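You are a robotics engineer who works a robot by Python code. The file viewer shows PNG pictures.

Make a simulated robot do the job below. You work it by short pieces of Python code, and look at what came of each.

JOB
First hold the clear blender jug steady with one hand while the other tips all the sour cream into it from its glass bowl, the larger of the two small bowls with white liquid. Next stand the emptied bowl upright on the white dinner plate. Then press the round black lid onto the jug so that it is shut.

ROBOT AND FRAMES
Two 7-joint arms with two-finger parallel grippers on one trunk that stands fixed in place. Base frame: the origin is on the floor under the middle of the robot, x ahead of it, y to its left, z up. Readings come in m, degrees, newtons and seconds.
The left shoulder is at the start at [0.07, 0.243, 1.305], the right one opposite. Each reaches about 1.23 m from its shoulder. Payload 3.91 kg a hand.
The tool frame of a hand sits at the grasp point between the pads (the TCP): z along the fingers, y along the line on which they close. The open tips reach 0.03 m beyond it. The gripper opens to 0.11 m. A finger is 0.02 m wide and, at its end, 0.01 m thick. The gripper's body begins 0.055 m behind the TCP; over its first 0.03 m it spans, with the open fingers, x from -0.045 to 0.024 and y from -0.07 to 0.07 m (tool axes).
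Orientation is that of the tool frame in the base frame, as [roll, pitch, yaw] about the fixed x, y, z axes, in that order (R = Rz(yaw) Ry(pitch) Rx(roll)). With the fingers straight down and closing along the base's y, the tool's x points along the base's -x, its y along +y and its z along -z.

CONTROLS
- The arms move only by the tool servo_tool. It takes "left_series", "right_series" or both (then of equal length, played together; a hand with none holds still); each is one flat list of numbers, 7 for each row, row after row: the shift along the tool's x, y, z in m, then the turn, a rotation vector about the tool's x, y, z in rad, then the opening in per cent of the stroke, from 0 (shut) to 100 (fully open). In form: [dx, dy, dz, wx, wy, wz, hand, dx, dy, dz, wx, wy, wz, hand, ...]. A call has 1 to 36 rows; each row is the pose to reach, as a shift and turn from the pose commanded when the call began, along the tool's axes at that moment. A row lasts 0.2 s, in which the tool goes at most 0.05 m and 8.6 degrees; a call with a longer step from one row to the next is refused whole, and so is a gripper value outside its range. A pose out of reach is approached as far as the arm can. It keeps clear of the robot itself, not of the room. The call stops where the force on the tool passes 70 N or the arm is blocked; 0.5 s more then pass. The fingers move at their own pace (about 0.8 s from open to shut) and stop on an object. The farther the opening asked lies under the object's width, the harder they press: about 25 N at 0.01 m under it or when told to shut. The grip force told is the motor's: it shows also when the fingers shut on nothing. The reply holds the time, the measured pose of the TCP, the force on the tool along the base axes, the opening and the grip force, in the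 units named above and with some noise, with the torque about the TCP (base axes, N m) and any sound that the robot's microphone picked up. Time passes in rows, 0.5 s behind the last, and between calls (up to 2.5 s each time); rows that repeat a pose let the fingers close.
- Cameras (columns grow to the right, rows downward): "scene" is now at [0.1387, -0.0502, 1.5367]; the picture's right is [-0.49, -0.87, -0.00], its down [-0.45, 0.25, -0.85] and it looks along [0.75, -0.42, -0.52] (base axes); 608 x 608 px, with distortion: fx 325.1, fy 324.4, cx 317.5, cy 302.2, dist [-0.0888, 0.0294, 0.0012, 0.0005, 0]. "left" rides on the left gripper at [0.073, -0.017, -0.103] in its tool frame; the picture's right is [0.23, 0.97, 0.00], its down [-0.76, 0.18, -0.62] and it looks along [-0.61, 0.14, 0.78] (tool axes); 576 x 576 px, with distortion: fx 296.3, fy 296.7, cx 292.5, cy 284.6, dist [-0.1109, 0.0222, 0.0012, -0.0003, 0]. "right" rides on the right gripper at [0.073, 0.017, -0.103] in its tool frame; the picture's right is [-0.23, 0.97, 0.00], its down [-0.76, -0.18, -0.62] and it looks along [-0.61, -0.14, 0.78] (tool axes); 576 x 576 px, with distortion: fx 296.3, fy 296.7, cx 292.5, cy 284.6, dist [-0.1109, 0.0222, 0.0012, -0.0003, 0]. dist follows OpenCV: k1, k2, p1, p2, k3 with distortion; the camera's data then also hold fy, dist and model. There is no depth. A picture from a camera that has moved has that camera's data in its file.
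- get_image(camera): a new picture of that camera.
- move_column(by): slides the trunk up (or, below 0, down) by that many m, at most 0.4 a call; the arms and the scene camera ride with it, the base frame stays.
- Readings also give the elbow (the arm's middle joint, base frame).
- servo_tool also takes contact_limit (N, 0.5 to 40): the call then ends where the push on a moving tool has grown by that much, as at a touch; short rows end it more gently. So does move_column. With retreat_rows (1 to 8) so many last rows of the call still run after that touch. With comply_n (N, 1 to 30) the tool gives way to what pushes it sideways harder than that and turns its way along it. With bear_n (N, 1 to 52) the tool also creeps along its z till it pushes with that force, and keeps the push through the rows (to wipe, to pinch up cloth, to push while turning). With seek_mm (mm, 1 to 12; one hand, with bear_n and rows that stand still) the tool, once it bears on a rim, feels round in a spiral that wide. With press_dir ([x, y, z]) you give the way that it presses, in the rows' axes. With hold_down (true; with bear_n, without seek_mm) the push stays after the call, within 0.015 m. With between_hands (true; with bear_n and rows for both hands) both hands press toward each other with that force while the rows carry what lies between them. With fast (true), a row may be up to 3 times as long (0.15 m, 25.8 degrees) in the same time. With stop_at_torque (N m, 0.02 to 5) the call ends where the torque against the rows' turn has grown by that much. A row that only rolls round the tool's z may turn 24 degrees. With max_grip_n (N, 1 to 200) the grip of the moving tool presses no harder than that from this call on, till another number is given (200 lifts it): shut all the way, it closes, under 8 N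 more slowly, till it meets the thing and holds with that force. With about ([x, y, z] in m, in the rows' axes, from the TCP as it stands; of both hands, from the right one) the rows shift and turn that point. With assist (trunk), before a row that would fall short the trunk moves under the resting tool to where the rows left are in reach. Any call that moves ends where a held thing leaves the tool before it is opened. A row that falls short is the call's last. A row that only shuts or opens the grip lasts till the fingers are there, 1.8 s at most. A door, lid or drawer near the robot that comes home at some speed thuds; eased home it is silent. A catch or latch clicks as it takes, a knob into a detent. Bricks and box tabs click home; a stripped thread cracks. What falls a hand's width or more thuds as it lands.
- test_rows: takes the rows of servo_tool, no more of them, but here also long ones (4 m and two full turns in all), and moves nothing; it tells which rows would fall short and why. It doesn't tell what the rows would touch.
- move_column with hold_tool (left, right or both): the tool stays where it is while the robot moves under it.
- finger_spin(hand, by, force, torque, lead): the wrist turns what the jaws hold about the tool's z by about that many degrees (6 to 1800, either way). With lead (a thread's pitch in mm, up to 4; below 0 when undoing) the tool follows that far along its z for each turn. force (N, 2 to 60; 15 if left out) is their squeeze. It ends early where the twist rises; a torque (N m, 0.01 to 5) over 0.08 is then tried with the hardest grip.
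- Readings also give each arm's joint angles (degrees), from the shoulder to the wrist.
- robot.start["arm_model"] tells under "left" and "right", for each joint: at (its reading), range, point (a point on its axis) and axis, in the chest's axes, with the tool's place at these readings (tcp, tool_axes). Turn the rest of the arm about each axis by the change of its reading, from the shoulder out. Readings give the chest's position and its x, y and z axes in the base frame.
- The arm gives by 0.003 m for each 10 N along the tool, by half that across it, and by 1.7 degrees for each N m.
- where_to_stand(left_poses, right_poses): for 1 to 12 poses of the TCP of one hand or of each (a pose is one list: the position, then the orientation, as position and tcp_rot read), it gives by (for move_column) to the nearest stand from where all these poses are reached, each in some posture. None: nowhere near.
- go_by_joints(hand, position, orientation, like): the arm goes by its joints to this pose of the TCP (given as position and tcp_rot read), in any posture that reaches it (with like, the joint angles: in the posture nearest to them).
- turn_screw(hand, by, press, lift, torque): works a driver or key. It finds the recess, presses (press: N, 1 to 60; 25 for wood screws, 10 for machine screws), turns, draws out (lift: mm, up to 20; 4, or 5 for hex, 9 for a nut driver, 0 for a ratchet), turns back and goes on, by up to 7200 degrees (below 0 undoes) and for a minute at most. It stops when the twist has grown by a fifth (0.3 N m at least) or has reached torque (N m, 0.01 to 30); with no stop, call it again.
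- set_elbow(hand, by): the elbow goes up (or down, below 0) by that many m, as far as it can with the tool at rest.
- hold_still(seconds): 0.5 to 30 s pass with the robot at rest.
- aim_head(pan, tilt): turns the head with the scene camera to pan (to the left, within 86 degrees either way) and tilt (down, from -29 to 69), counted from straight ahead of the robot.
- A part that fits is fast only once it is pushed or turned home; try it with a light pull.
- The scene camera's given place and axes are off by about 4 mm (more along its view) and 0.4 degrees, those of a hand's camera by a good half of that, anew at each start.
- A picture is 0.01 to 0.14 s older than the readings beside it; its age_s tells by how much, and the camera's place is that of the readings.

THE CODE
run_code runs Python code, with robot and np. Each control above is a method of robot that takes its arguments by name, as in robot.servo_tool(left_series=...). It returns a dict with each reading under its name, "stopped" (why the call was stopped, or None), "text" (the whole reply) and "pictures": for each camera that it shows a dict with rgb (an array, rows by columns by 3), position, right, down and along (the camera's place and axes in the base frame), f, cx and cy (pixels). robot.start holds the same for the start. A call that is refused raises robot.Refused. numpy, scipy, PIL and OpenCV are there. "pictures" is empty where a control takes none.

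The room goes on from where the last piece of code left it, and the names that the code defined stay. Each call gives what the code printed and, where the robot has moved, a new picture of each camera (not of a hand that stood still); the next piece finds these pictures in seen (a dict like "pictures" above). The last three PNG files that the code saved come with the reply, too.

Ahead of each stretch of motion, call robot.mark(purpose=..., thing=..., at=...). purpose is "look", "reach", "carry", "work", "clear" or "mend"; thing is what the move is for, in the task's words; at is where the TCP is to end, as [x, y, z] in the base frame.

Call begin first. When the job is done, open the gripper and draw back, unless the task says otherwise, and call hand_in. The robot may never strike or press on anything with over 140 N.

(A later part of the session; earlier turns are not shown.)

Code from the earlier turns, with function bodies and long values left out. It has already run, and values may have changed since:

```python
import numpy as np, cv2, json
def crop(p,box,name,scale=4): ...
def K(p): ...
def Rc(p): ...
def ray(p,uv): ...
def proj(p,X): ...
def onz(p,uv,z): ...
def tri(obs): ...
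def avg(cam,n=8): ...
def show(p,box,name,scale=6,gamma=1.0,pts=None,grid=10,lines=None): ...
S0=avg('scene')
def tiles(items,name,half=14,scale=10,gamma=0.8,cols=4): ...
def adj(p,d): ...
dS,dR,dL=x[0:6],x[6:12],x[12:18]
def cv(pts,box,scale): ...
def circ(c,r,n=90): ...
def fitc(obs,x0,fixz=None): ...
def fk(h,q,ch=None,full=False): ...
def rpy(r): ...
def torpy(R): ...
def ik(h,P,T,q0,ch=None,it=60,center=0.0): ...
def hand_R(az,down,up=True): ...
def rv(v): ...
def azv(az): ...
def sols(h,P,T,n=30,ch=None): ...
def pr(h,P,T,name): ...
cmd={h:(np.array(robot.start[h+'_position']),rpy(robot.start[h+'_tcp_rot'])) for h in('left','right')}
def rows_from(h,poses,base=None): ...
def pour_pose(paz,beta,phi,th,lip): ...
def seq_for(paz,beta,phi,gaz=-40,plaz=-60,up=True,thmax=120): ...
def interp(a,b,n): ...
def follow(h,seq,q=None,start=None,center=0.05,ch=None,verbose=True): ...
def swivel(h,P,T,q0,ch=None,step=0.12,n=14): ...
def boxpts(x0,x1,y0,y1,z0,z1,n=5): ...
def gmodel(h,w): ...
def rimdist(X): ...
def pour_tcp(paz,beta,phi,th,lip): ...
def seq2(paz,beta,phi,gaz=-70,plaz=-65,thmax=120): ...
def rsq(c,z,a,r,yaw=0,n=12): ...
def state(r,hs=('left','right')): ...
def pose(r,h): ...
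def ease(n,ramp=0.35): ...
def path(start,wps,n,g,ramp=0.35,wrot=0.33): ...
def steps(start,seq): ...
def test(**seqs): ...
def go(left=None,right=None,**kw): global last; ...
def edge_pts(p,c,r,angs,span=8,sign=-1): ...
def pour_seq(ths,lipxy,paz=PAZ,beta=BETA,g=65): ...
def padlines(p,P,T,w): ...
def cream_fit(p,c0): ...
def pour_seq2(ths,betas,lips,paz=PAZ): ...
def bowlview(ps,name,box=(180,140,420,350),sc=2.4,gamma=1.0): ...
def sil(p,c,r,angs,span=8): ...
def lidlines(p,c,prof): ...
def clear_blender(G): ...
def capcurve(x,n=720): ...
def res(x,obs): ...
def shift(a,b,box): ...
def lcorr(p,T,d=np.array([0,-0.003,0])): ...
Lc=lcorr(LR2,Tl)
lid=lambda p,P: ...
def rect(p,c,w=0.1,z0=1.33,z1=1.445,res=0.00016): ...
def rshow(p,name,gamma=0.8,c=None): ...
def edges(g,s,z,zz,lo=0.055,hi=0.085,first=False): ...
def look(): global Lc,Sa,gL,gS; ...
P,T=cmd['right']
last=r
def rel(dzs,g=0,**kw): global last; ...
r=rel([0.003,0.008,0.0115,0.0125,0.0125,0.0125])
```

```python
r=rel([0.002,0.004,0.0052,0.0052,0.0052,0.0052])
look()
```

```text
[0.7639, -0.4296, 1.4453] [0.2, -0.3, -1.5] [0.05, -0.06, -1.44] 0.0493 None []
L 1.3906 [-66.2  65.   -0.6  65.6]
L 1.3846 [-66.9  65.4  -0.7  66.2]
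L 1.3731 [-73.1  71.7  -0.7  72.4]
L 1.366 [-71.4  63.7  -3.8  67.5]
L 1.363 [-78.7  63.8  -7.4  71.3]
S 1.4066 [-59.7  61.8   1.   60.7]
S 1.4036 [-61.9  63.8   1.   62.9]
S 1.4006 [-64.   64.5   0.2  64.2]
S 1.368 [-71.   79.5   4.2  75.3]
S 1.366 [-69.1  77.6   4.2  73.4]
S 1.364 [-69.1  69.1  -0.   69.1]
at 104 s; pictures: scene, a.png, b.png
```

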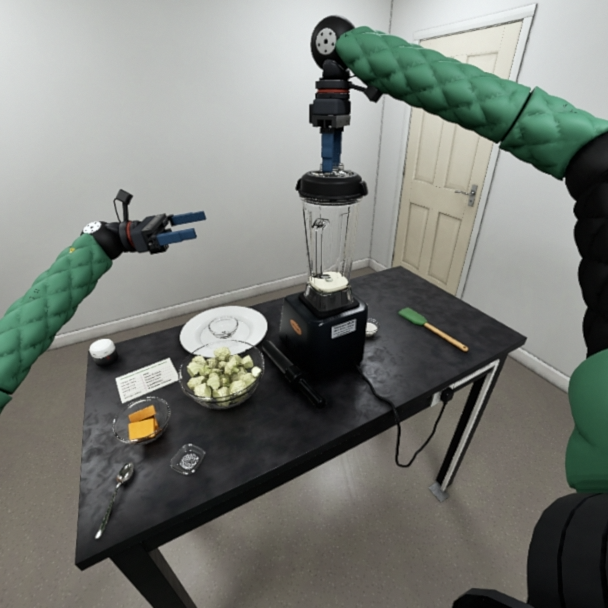

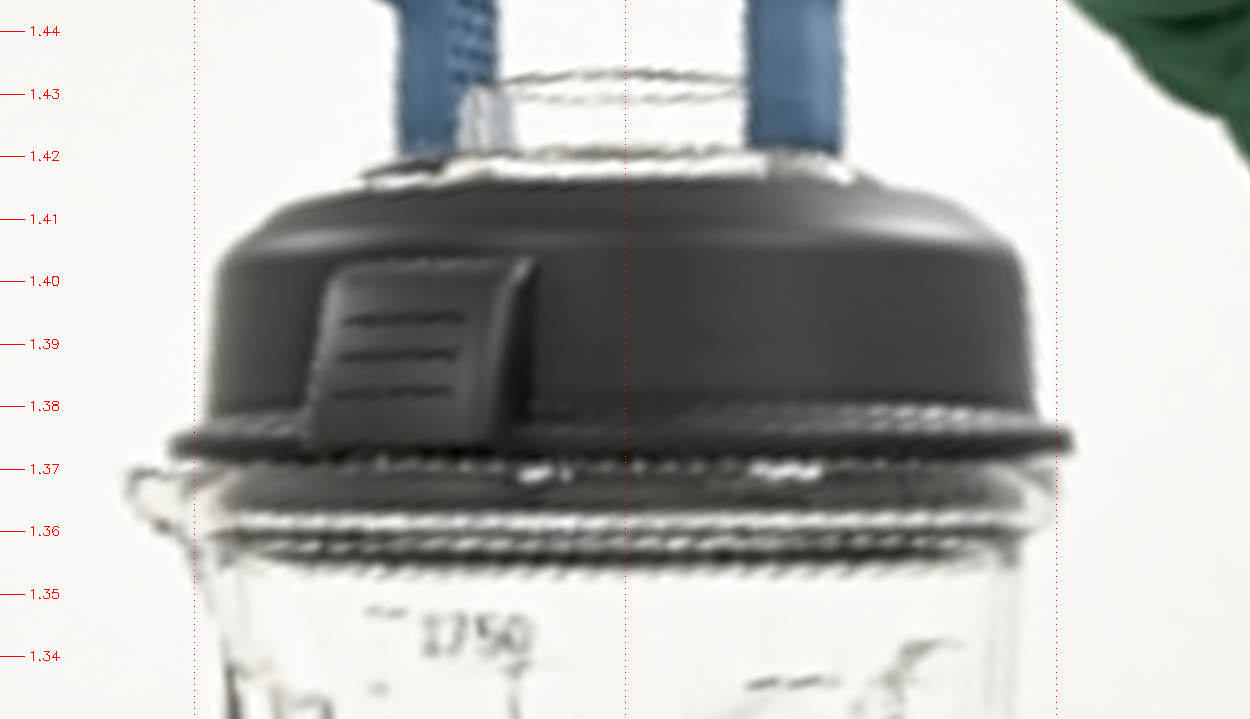

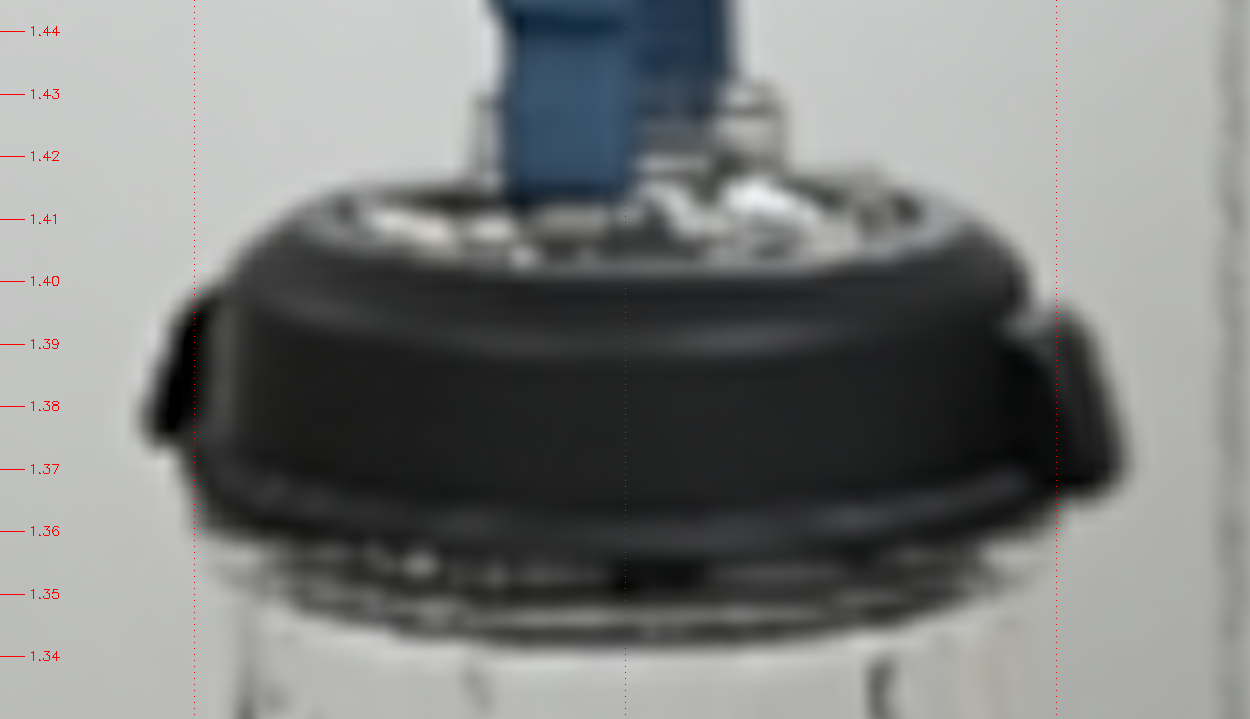

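```python
Lk=Lc
r=rel([0.001,0.002,0.002,0.002,0.002])
look()
```

```text
[0.7651, -0.4291, 1.4483] [0.1, 0.0, -2.1] [-0.33, -0.04, -1.36] 0.0493 None []
L 1.3936 [-66.6  64.   -1.3  65.3]
L 1.3876 [-67.  65.  -1.  66.]
L 1.3761 [-73.8  71.2  -1.3  72.5]
L 1.366 [-71.4  69.6  -0.9  70.5]
L 1.363 [-77.9  69.   -4.5  73.4]
S 1.4096 [-57.4  59.4   1.   58.4]
S 1.4066 [-61.8  61.9   0.1  61.8]
S 1.4036 [-63.8  64.3   0.2  64.1]
S 1.368 [-69.1  77.4   4.2  73.3]
S 1.366 [-69.3  70.7   0.7  70. ]
S 1.364 [-69.3  69.3  -0.   69.3]
at 105 s; pictures: scene, a.png, b.png
```

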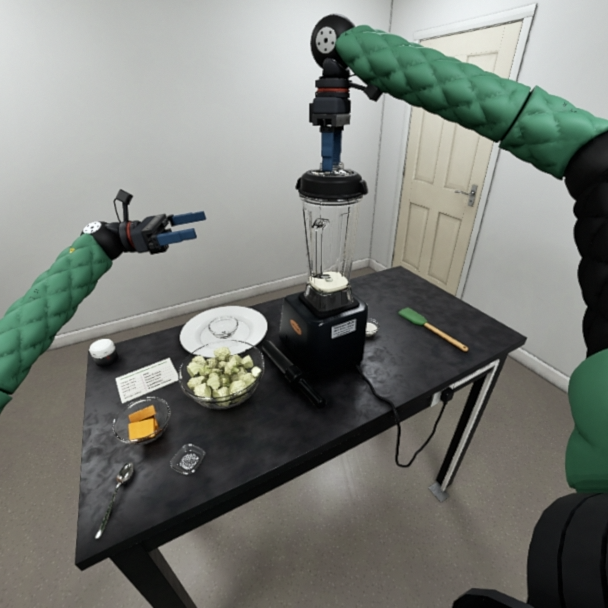

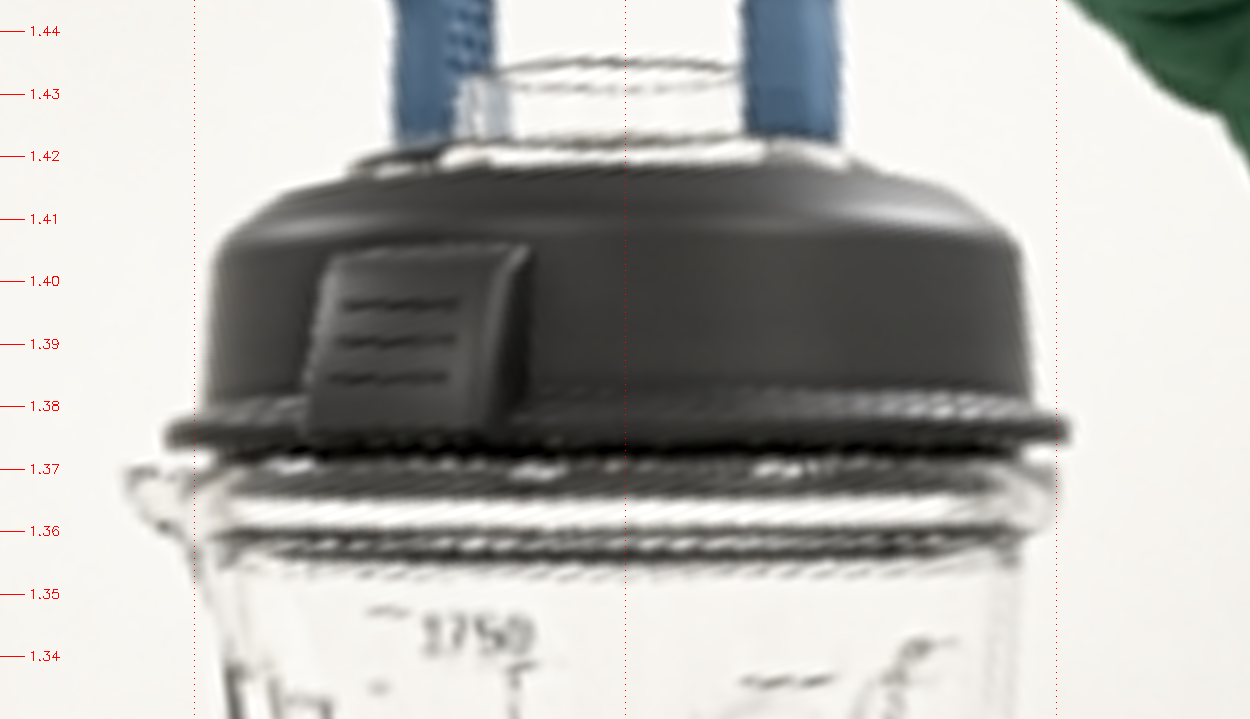

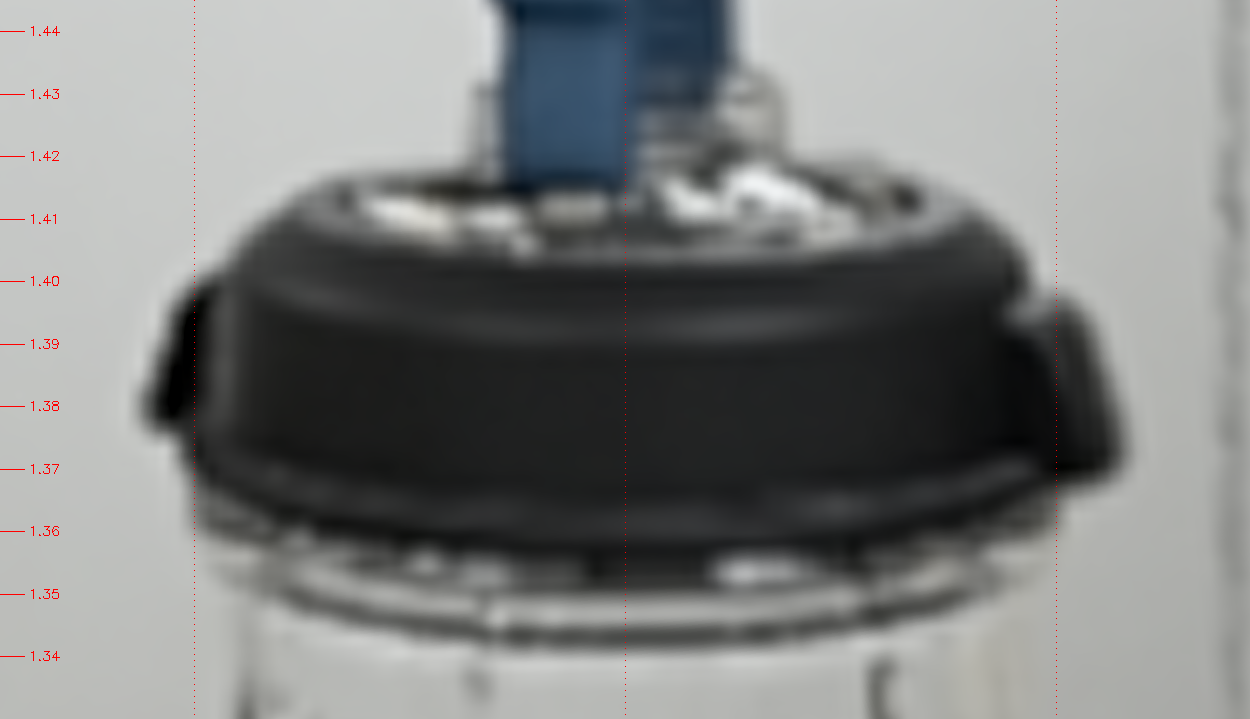

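```python
cmd['right']=pose(last,'right');P,T=cmd['right']
A2=P+np.array([-0.0009,0.0008,-0.0022])
robot.mark(purpose='work',thing='round black lid',at=[0.7642,-0.4283,1.445])
r=go(right=[(P+[-0.0009,0.0008,-0.001],T,0),(A2,T,0)])
r=rel([0]*12,bear_n=52)
state(r,('right',))
look()
```

```text
right off target mm [-1.7 -1.2  1.1] deg [ 0.07 -0.07  0.  ]
left [0.8825, -0.1369, 1.3077] [-3.1, -82.4, 71.1] F [-0.8, -0.1, -0.1] T [0.01, 0.01, 0.0] w 0.1099 0.0 q [67.7, 13.4, -50.3, 70.8, -34.7, 68.0, -70.4] el [0.5709, 0.3412, 1.1245]
right [0.7625, -0.4295, 1.4472] [179.9, 0.2, -137.9] F [-1.2, 0.2, -1.6] T [0.01, 0.01, 0.01] w 0.0493 25.3 q [121.2, 57.1, -96.4, 92.0, 107.6, -108.6, -5.3] el [0.35, -0.679, 1.4718]
clock 106.1 stopped None chest [0.0142, -0.0046, 1.3062]
right joints allow a turn about the tool's z of [180.0, -160.0]
[0.7626, -0.4293, 1.4465] [7.1, -5.2, 50.6] [5.64, -4.6, 41.0] 0.0493 None []
right [0.7626, -0.4293, 1.4465] [-179.8, 0.3, -137.9] F [7.1, -5.2, 50.6] T [-0.1, 0.19, 0.01] w 0.0493 24.8 q [120.4, 57.1, -95.8, 91.6, 107.0, -108.4, -5.7] el [0.3513, -0.678, 1.4705]
clock 108.7 stopped None chest [0.0095, -0.0026, 1.3059]
right joints allow a turn about the tool's z of [180.0, -160.0]
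L 1.3918 [-63.7  67.2   1.8  65.4]
L 1.3858 [-64.   67.8   1.9  65.9]
L 1.3743 [-70.1  74.1   2.   72.1]
L 1.366 [-62.4  69.8   3.7  66.1]
L 1.363 [-62.6  69.3   3.4  65.9]
S 1.4078 [-57.1  58.6   0.7  57.8]
S 1.4048 [-59.5  61.1   0.8  60.3]
S 1.4018 [-63.7  63.5  -0.1  63.6]
S 1.368 [-71.2  78.9   3.8  75. ]
S 1.366 [-70.9  79.    4.1  75. ]
S 1.364 [-69.   76.8   3.9  72.9]
at 109 s; pictures: scene, a.png, b.png
```

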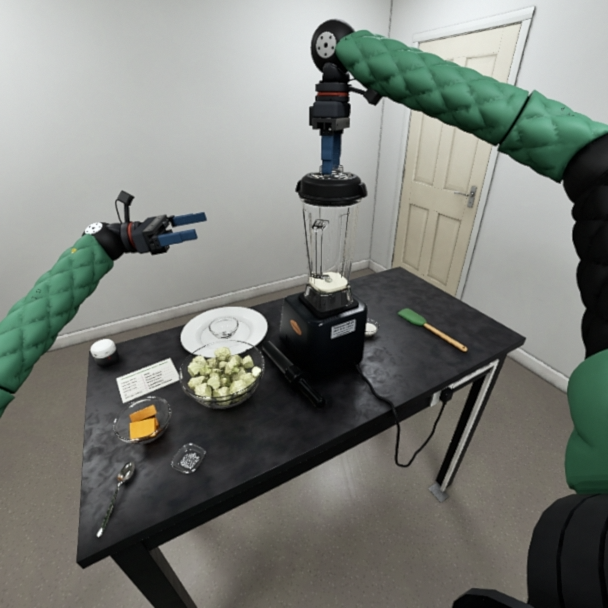

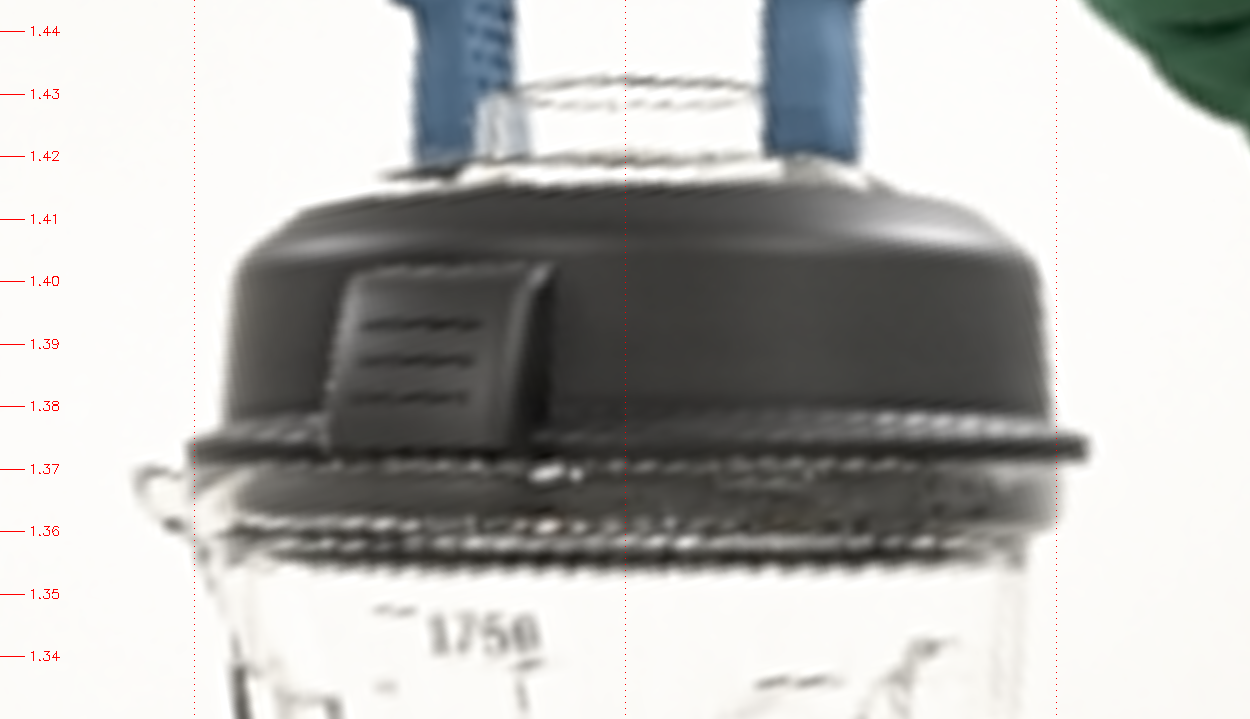

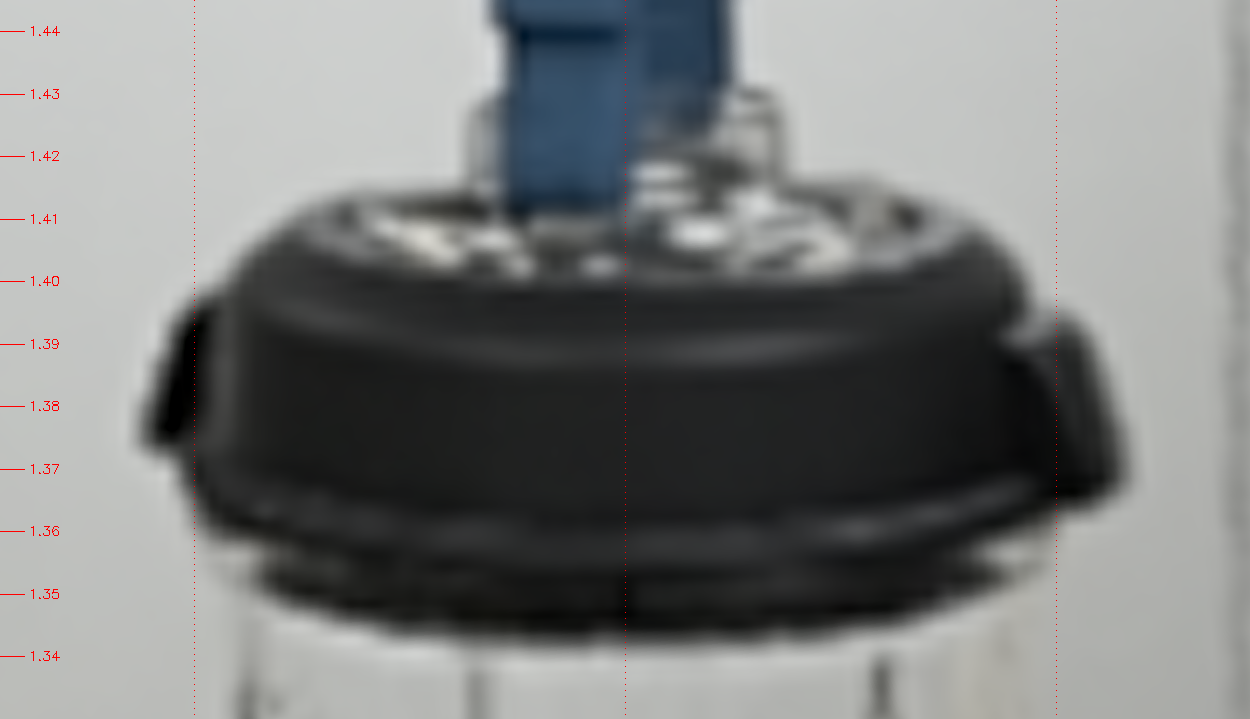

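```python
robot.mark(purpose='work',thing='round black lid',at=[0.763,-0.429,1.447])
r=rel([0.003,0.009,0.016,0.021,0.022,0.022,0.022]);z0=r['right_position'][2]
for k in range(3):
    fz=r['right_mean force'][2]
    if fz<-2.6 or r['right_position'][2]>z0+0.0012: break
    d=max(0.0012,(fz+3.5)/2.3/1000)
    r=rel([d]*3)
look()
```

```text
[0.7629, -0.4292, 1.4459] [-1.2, 0.6, 2.8] [-0.98, 0.74, 2.89] 0.0493 None []
[0.7626, -0.4271, 1.4474] [-0.8, -0.1, -1.8] [0.14, -0.25, -1.63] 0.0493 None []
L 1.3927 [-65.4  65.8   0.2  65.6]
L 1.3867 [-65.8  66.4   0.3  66.1]
L 1.3752 [-71.8  72.8   0.5  72.3]
L 1.366 [-64.   68.6   2.3  66.3]
L 1.363 [-77.3  69.   -4.2  73.1]
S 1.4087 [-57.3  57.3  -0.   57.3]
S 1.4057 [-61.6  59.8  -0.9  60.7]
S 1.4027 [-63.8  62.4  -0.7  63.1]
S 1.368 [-71.2  79.7   4.2  75.4]
S 1.366 [-71.   77.6   3.3  74.3]
S 1.364 [-69.   69.3   0.2  69.1]
at 112 s; pictures: scene, a.png, b.png
```

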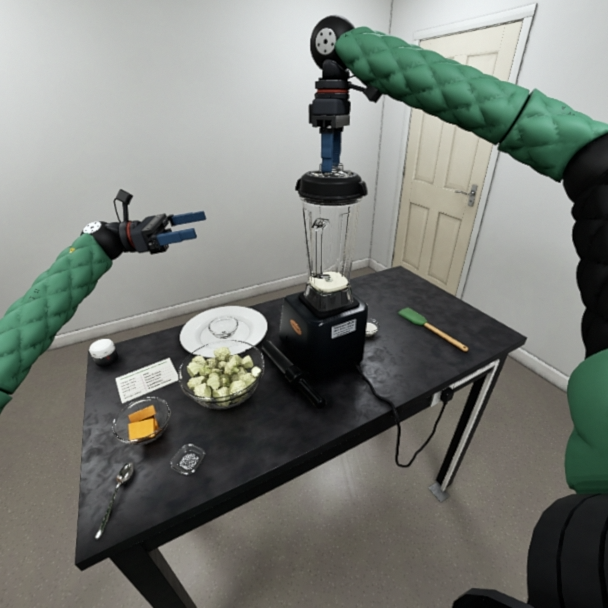

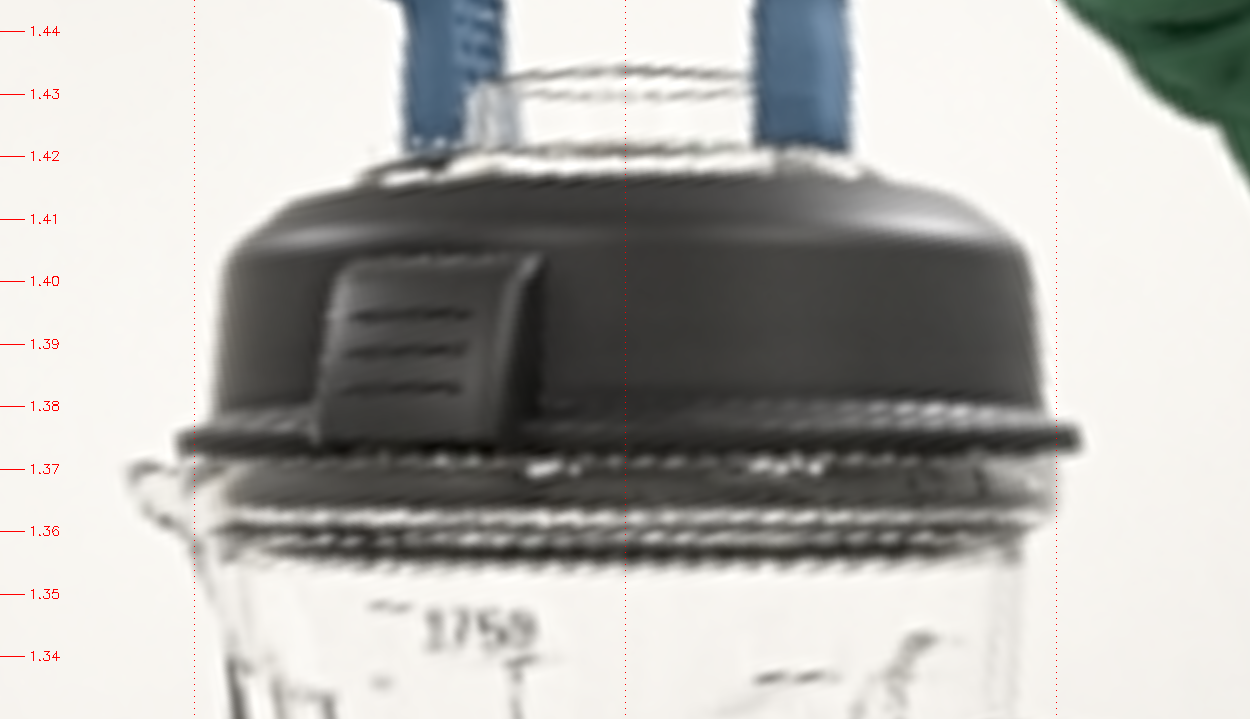

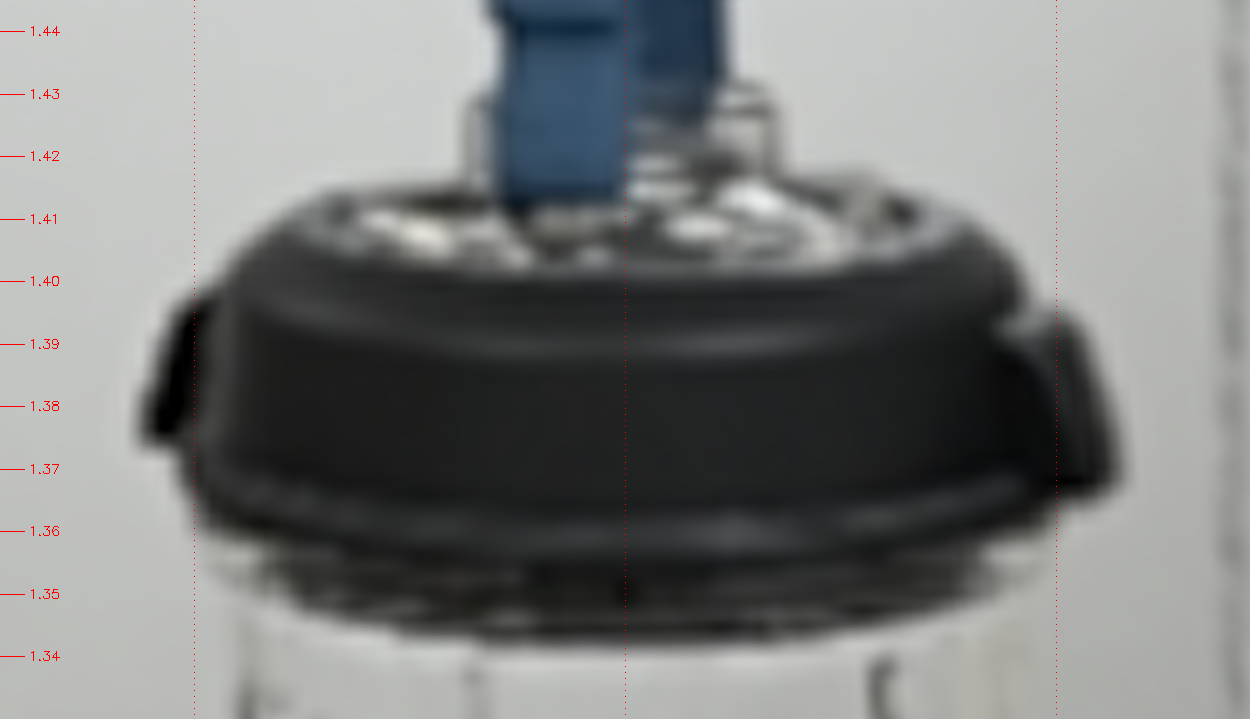

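```python
cmd['right']=pose(last,'right');P,T=cmd['right']
Q=P+np.array([0.0003,-0.0011,-0.0022])
robot.mark(purpose='work',thing='round black lid',at=[float(Q[0]),float(Q[1]),1.441])
r=go(right=[(P+[0.0003,-0.0011,-0.001],T,0),(Q,T,0),(Q,T,90),(Q,T,90)])
look()
```

```text
right off target mm [ 0.  -0.  -1.5] deg [-0.07 -0.07 -0.  ]
left [0.8829, -0.1355, 1.3082] [-3.2, -82.4, 71.3] F [-0.5, -0.1, -0.3] T [0.0, 0.0, 0.0] w 0.1099 0.0 q [67.7, 13.4, -50.3, 70.8, -34.7, 68.0, -70.4] el [0.5721, 0.3383, 1.1272]
right [0.7629, -0.4282, 1.4437] [180.0, 0.1, -137.8] F [-0.2, -0.9, -0.1] T [0.02, 0.0, -0.03] w 0.0991 0.0 q [120.3, 57.2, -95.2, 91.9, 107.1, -109.0, -5.2] el [0.3537, -0.6779, 1.4678]
clock 113.1 stopped None chest [0.0139, -0.0039, 1.3059]
right joints allow a turn about the tool's z of [180.0, -160.0]
L 1.389 [-65.9  65.8  -0.1  65.8]
L 1.383 [-66.2  65.8  -0.2  66. ]
L 1.3715 [-72.3  69.1  -1.6  70.7]
L 1.366 [-64.8  64.2  -0.3  64.5]
L 1.363 [-64.5  62.1  -1.2  63.3]
S 1.405 [-59.8  61.8   1.   60.8]
S 1.402 [-62.1  63.8   0.9  63. ]
S 1.399 [-66.2  64.5  -0.9  65.4]
S 1.368 [-71.2  79.5   4.2  75.4]
S 1.366 [-69.3  77.6   4.2  73.4]
S 1.364 [-69.1  69.   -0.1  69. ]
at 113 s; pictures: scene, right, a.png, b.png
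```

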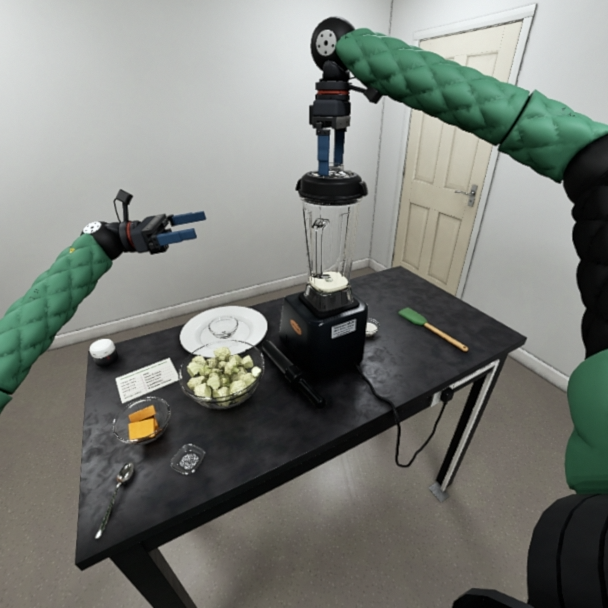

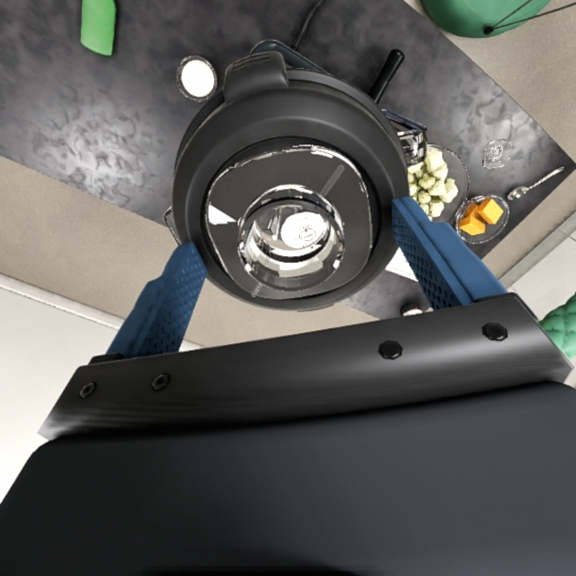

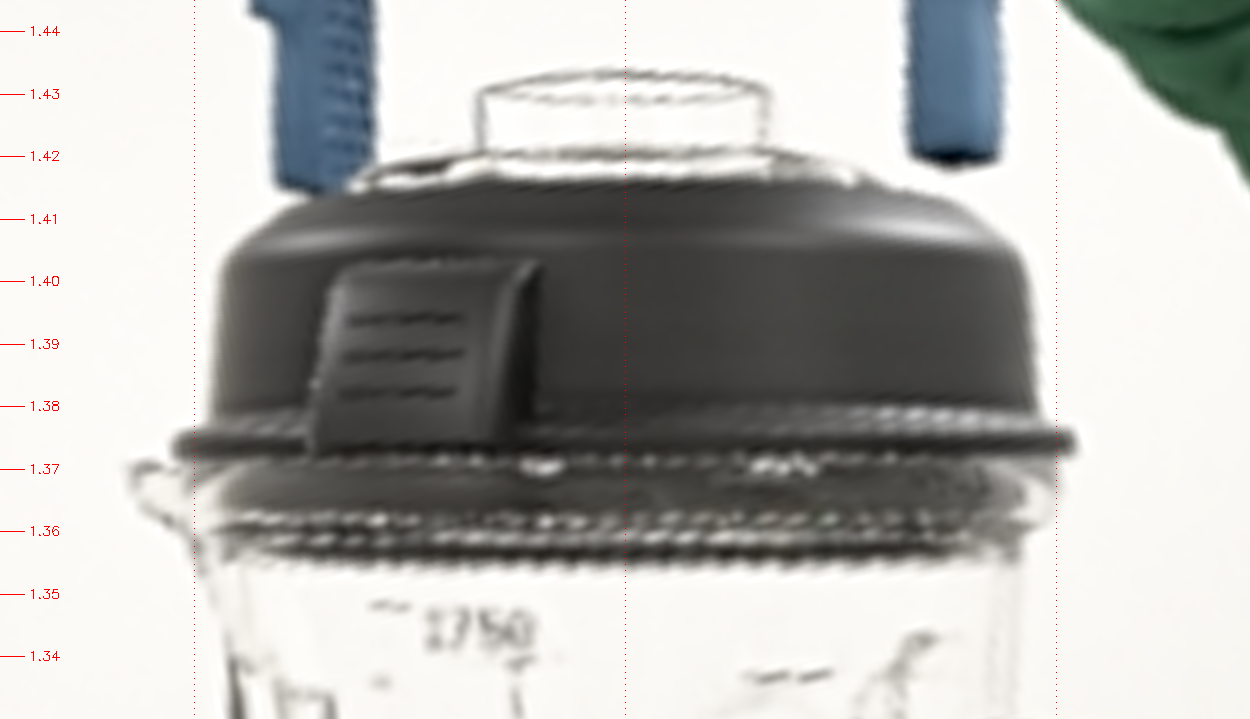

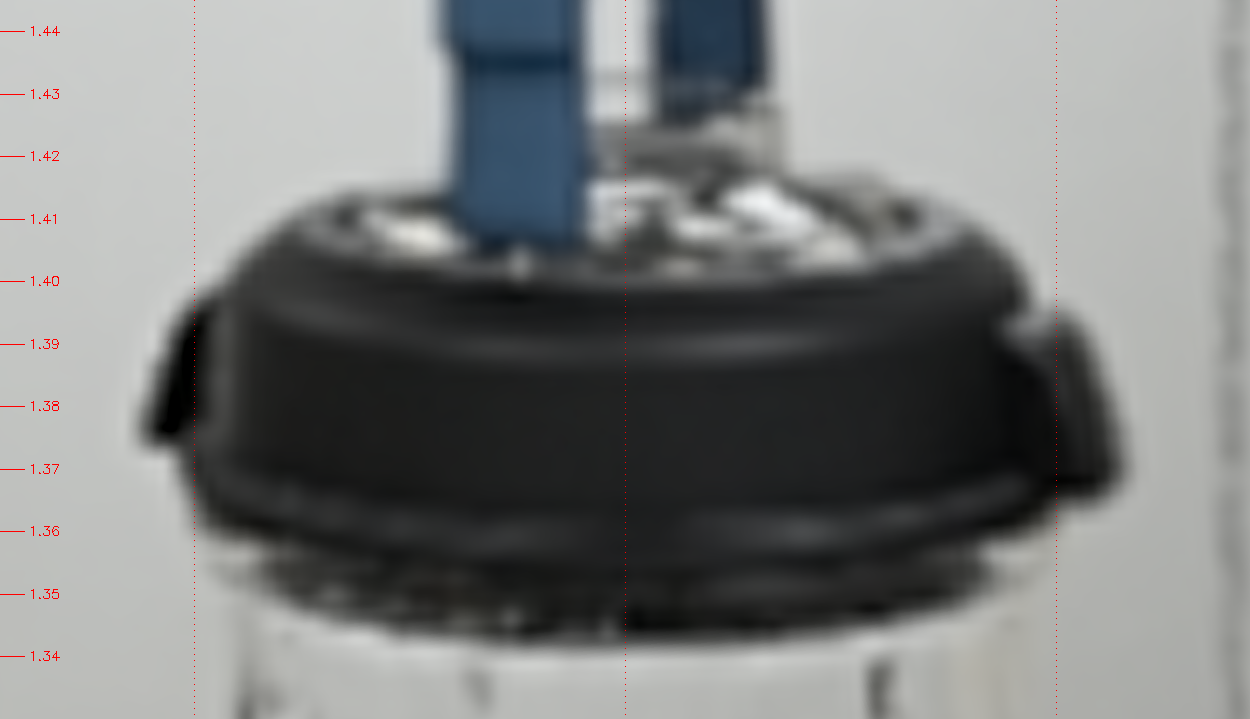

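```python
robot.mark(purpose='work',thing='round black lid',at=[0.763,-0.428,1.440])
r=rel([0]*13,g=90,bear_n=50)
state(r,('right',))
look()
```

```text
[0.7634, -0.4286, 1.4368] [7.7, -3.6, 50.3] [5.8, -3.04, 37.17] 0.0985 None ['heard: snap']
right [0.7634, -0.4286, 1.4368] [-179.9, 0.3, -137.9] F [7.7, -3.6, 50.3] T [-0.03, 0.22, 0.05] w 0.0985 0.1 q [119.0, 57.5, -94.7, 92.0, 106.3, -108.3, -5.6] el [0.3516, -0.6801, 1.4608]
clock 115.9 stopped None chest [0.01, -0.0003, 1.3059]
right joints allow a turn about the tool's z of [180.0, -160.0]
heard snap
L 1.3821 [-67.4  65.3  -1.   66.3]
L 1.3761 [-73.1  71.   -1.   72.1]
L 1.3646 [-65.9  63.4  -1.3  64.6]
L 1.366 [-66.1  63.5  -1.3  64.8]
L 1.363 [-75.5  63.   -6.2  69.3]
S 1.3981 [-68.8  65.1  -1.8  67. ]
S 1.3951 [-71.   63.5  -3.8  67.3]
S 1.3921 [-73.1  74.2   0.6  73.7]
S 1.368 [-71.4  78.4   3.5  74.9]
S 1.366 [-69.4  78.4   4.5  73.9]
S 1.364 [-69.3  69.6   0.2  69.4]
at 116 s; pictures: scene, right, a.png, b.png
```

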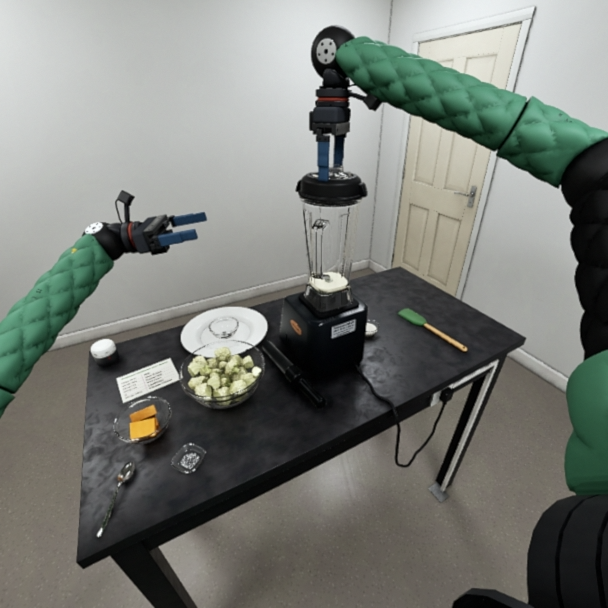

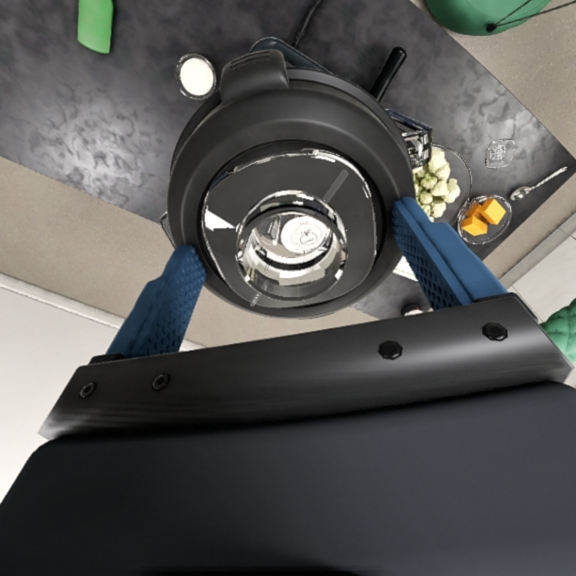

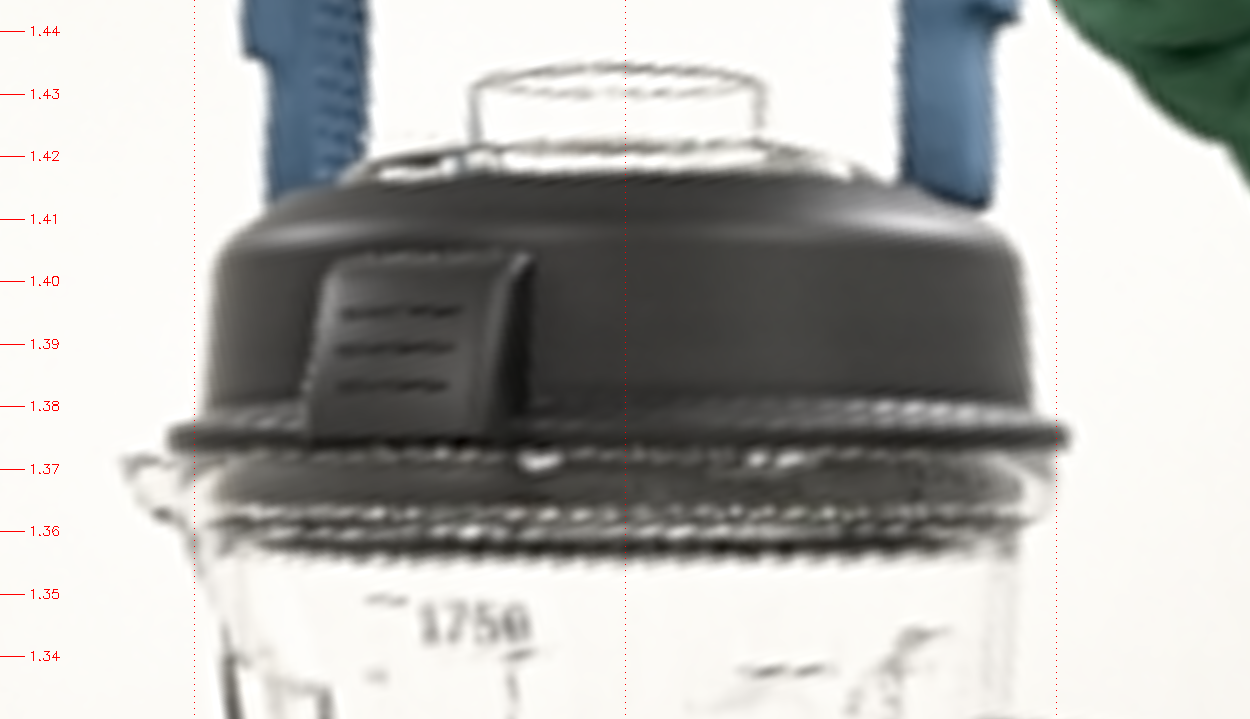

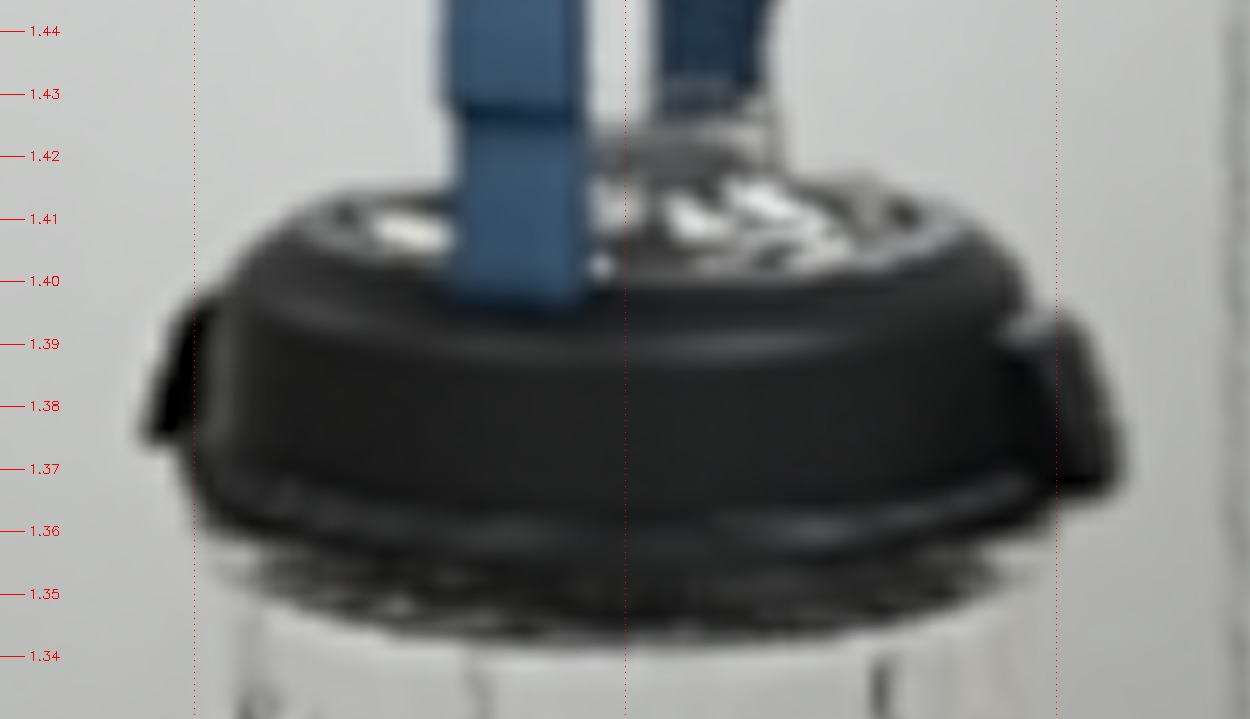

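```python
P,T=pose(last,'right');cmd['right']=(P-np.array([0,0,0.022]),T)
END=np.array([0.66,-0.55,1.52]);TE=rv(np.cross([0,0,-1],azv(10))*np.radians(22))@T
sq=path(cmd['right'],[(P+[0,0,0.03],T),(P+[-0.02,-0.022,0.075],rv(np.cross([0,0,-1],azv(10))*np.radians(6))@T),(END,TE)],13,[90]*5+[100]*8)
print(TE[:,2])
if test(right=sq):
    robot.mark(purpose='clear',thing='round black lid',at=[float(v) for v in END])
    r=go(right=sq)
    Pl,Tl=pose(last,'left');Lc=lcorr(avg('left',8),Tl);SF=avg('scene',8);Sa=adj(SF,dS)
    rshow(Lc,'a.png')
    show(SF,(70,160,480,560),'b.png',3,gamma=0.75,grid=0)
    show(S0,(70,160,480,560),'c.png',3,gamma=0.75,grid=0)
```

```text
[ 0.3736  0.0672 -0.9252]
{'right': (np.float64(0.031), np.float64(3.72), np.float64(0.41))} every row is in reach
right off target mm [ 1.3 -0.3  0.9] deg [-0.18  0.38 -0.  ]
left [0.8818, -0.1361, 1.3082] [-2.9, -82.4, 71.0] F [0.2, -0.4, 0.0] T [0.02, -0.03, 0.0] w 0.1099 0.1 q [67.7, 13.3, -50.3, 70.4, -34.7, 68.2, -70.6] el [0.5715, 0.3384, 1.1243]
right [0.6613, -0.5503, 1.5209] [-167.9, 18.4, -135.9] F [-0.5, -0.6, -0.6] T [0.0, 0.02, 0.0] w 0.1096 0.1 q [129.5, 74.2, -91.6, 101.7, 101.0, -102.2, -12.5] el [0.2113, -0.7535, 1.4244]
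clock 119.0 stopped None chest [0.0131, -0.0038, 1.3075]
right joints allow a turn about the tool's z of [180.0, -160.0]
at 119 s; pictures: scene, right, a.png, b.png, c.png
```

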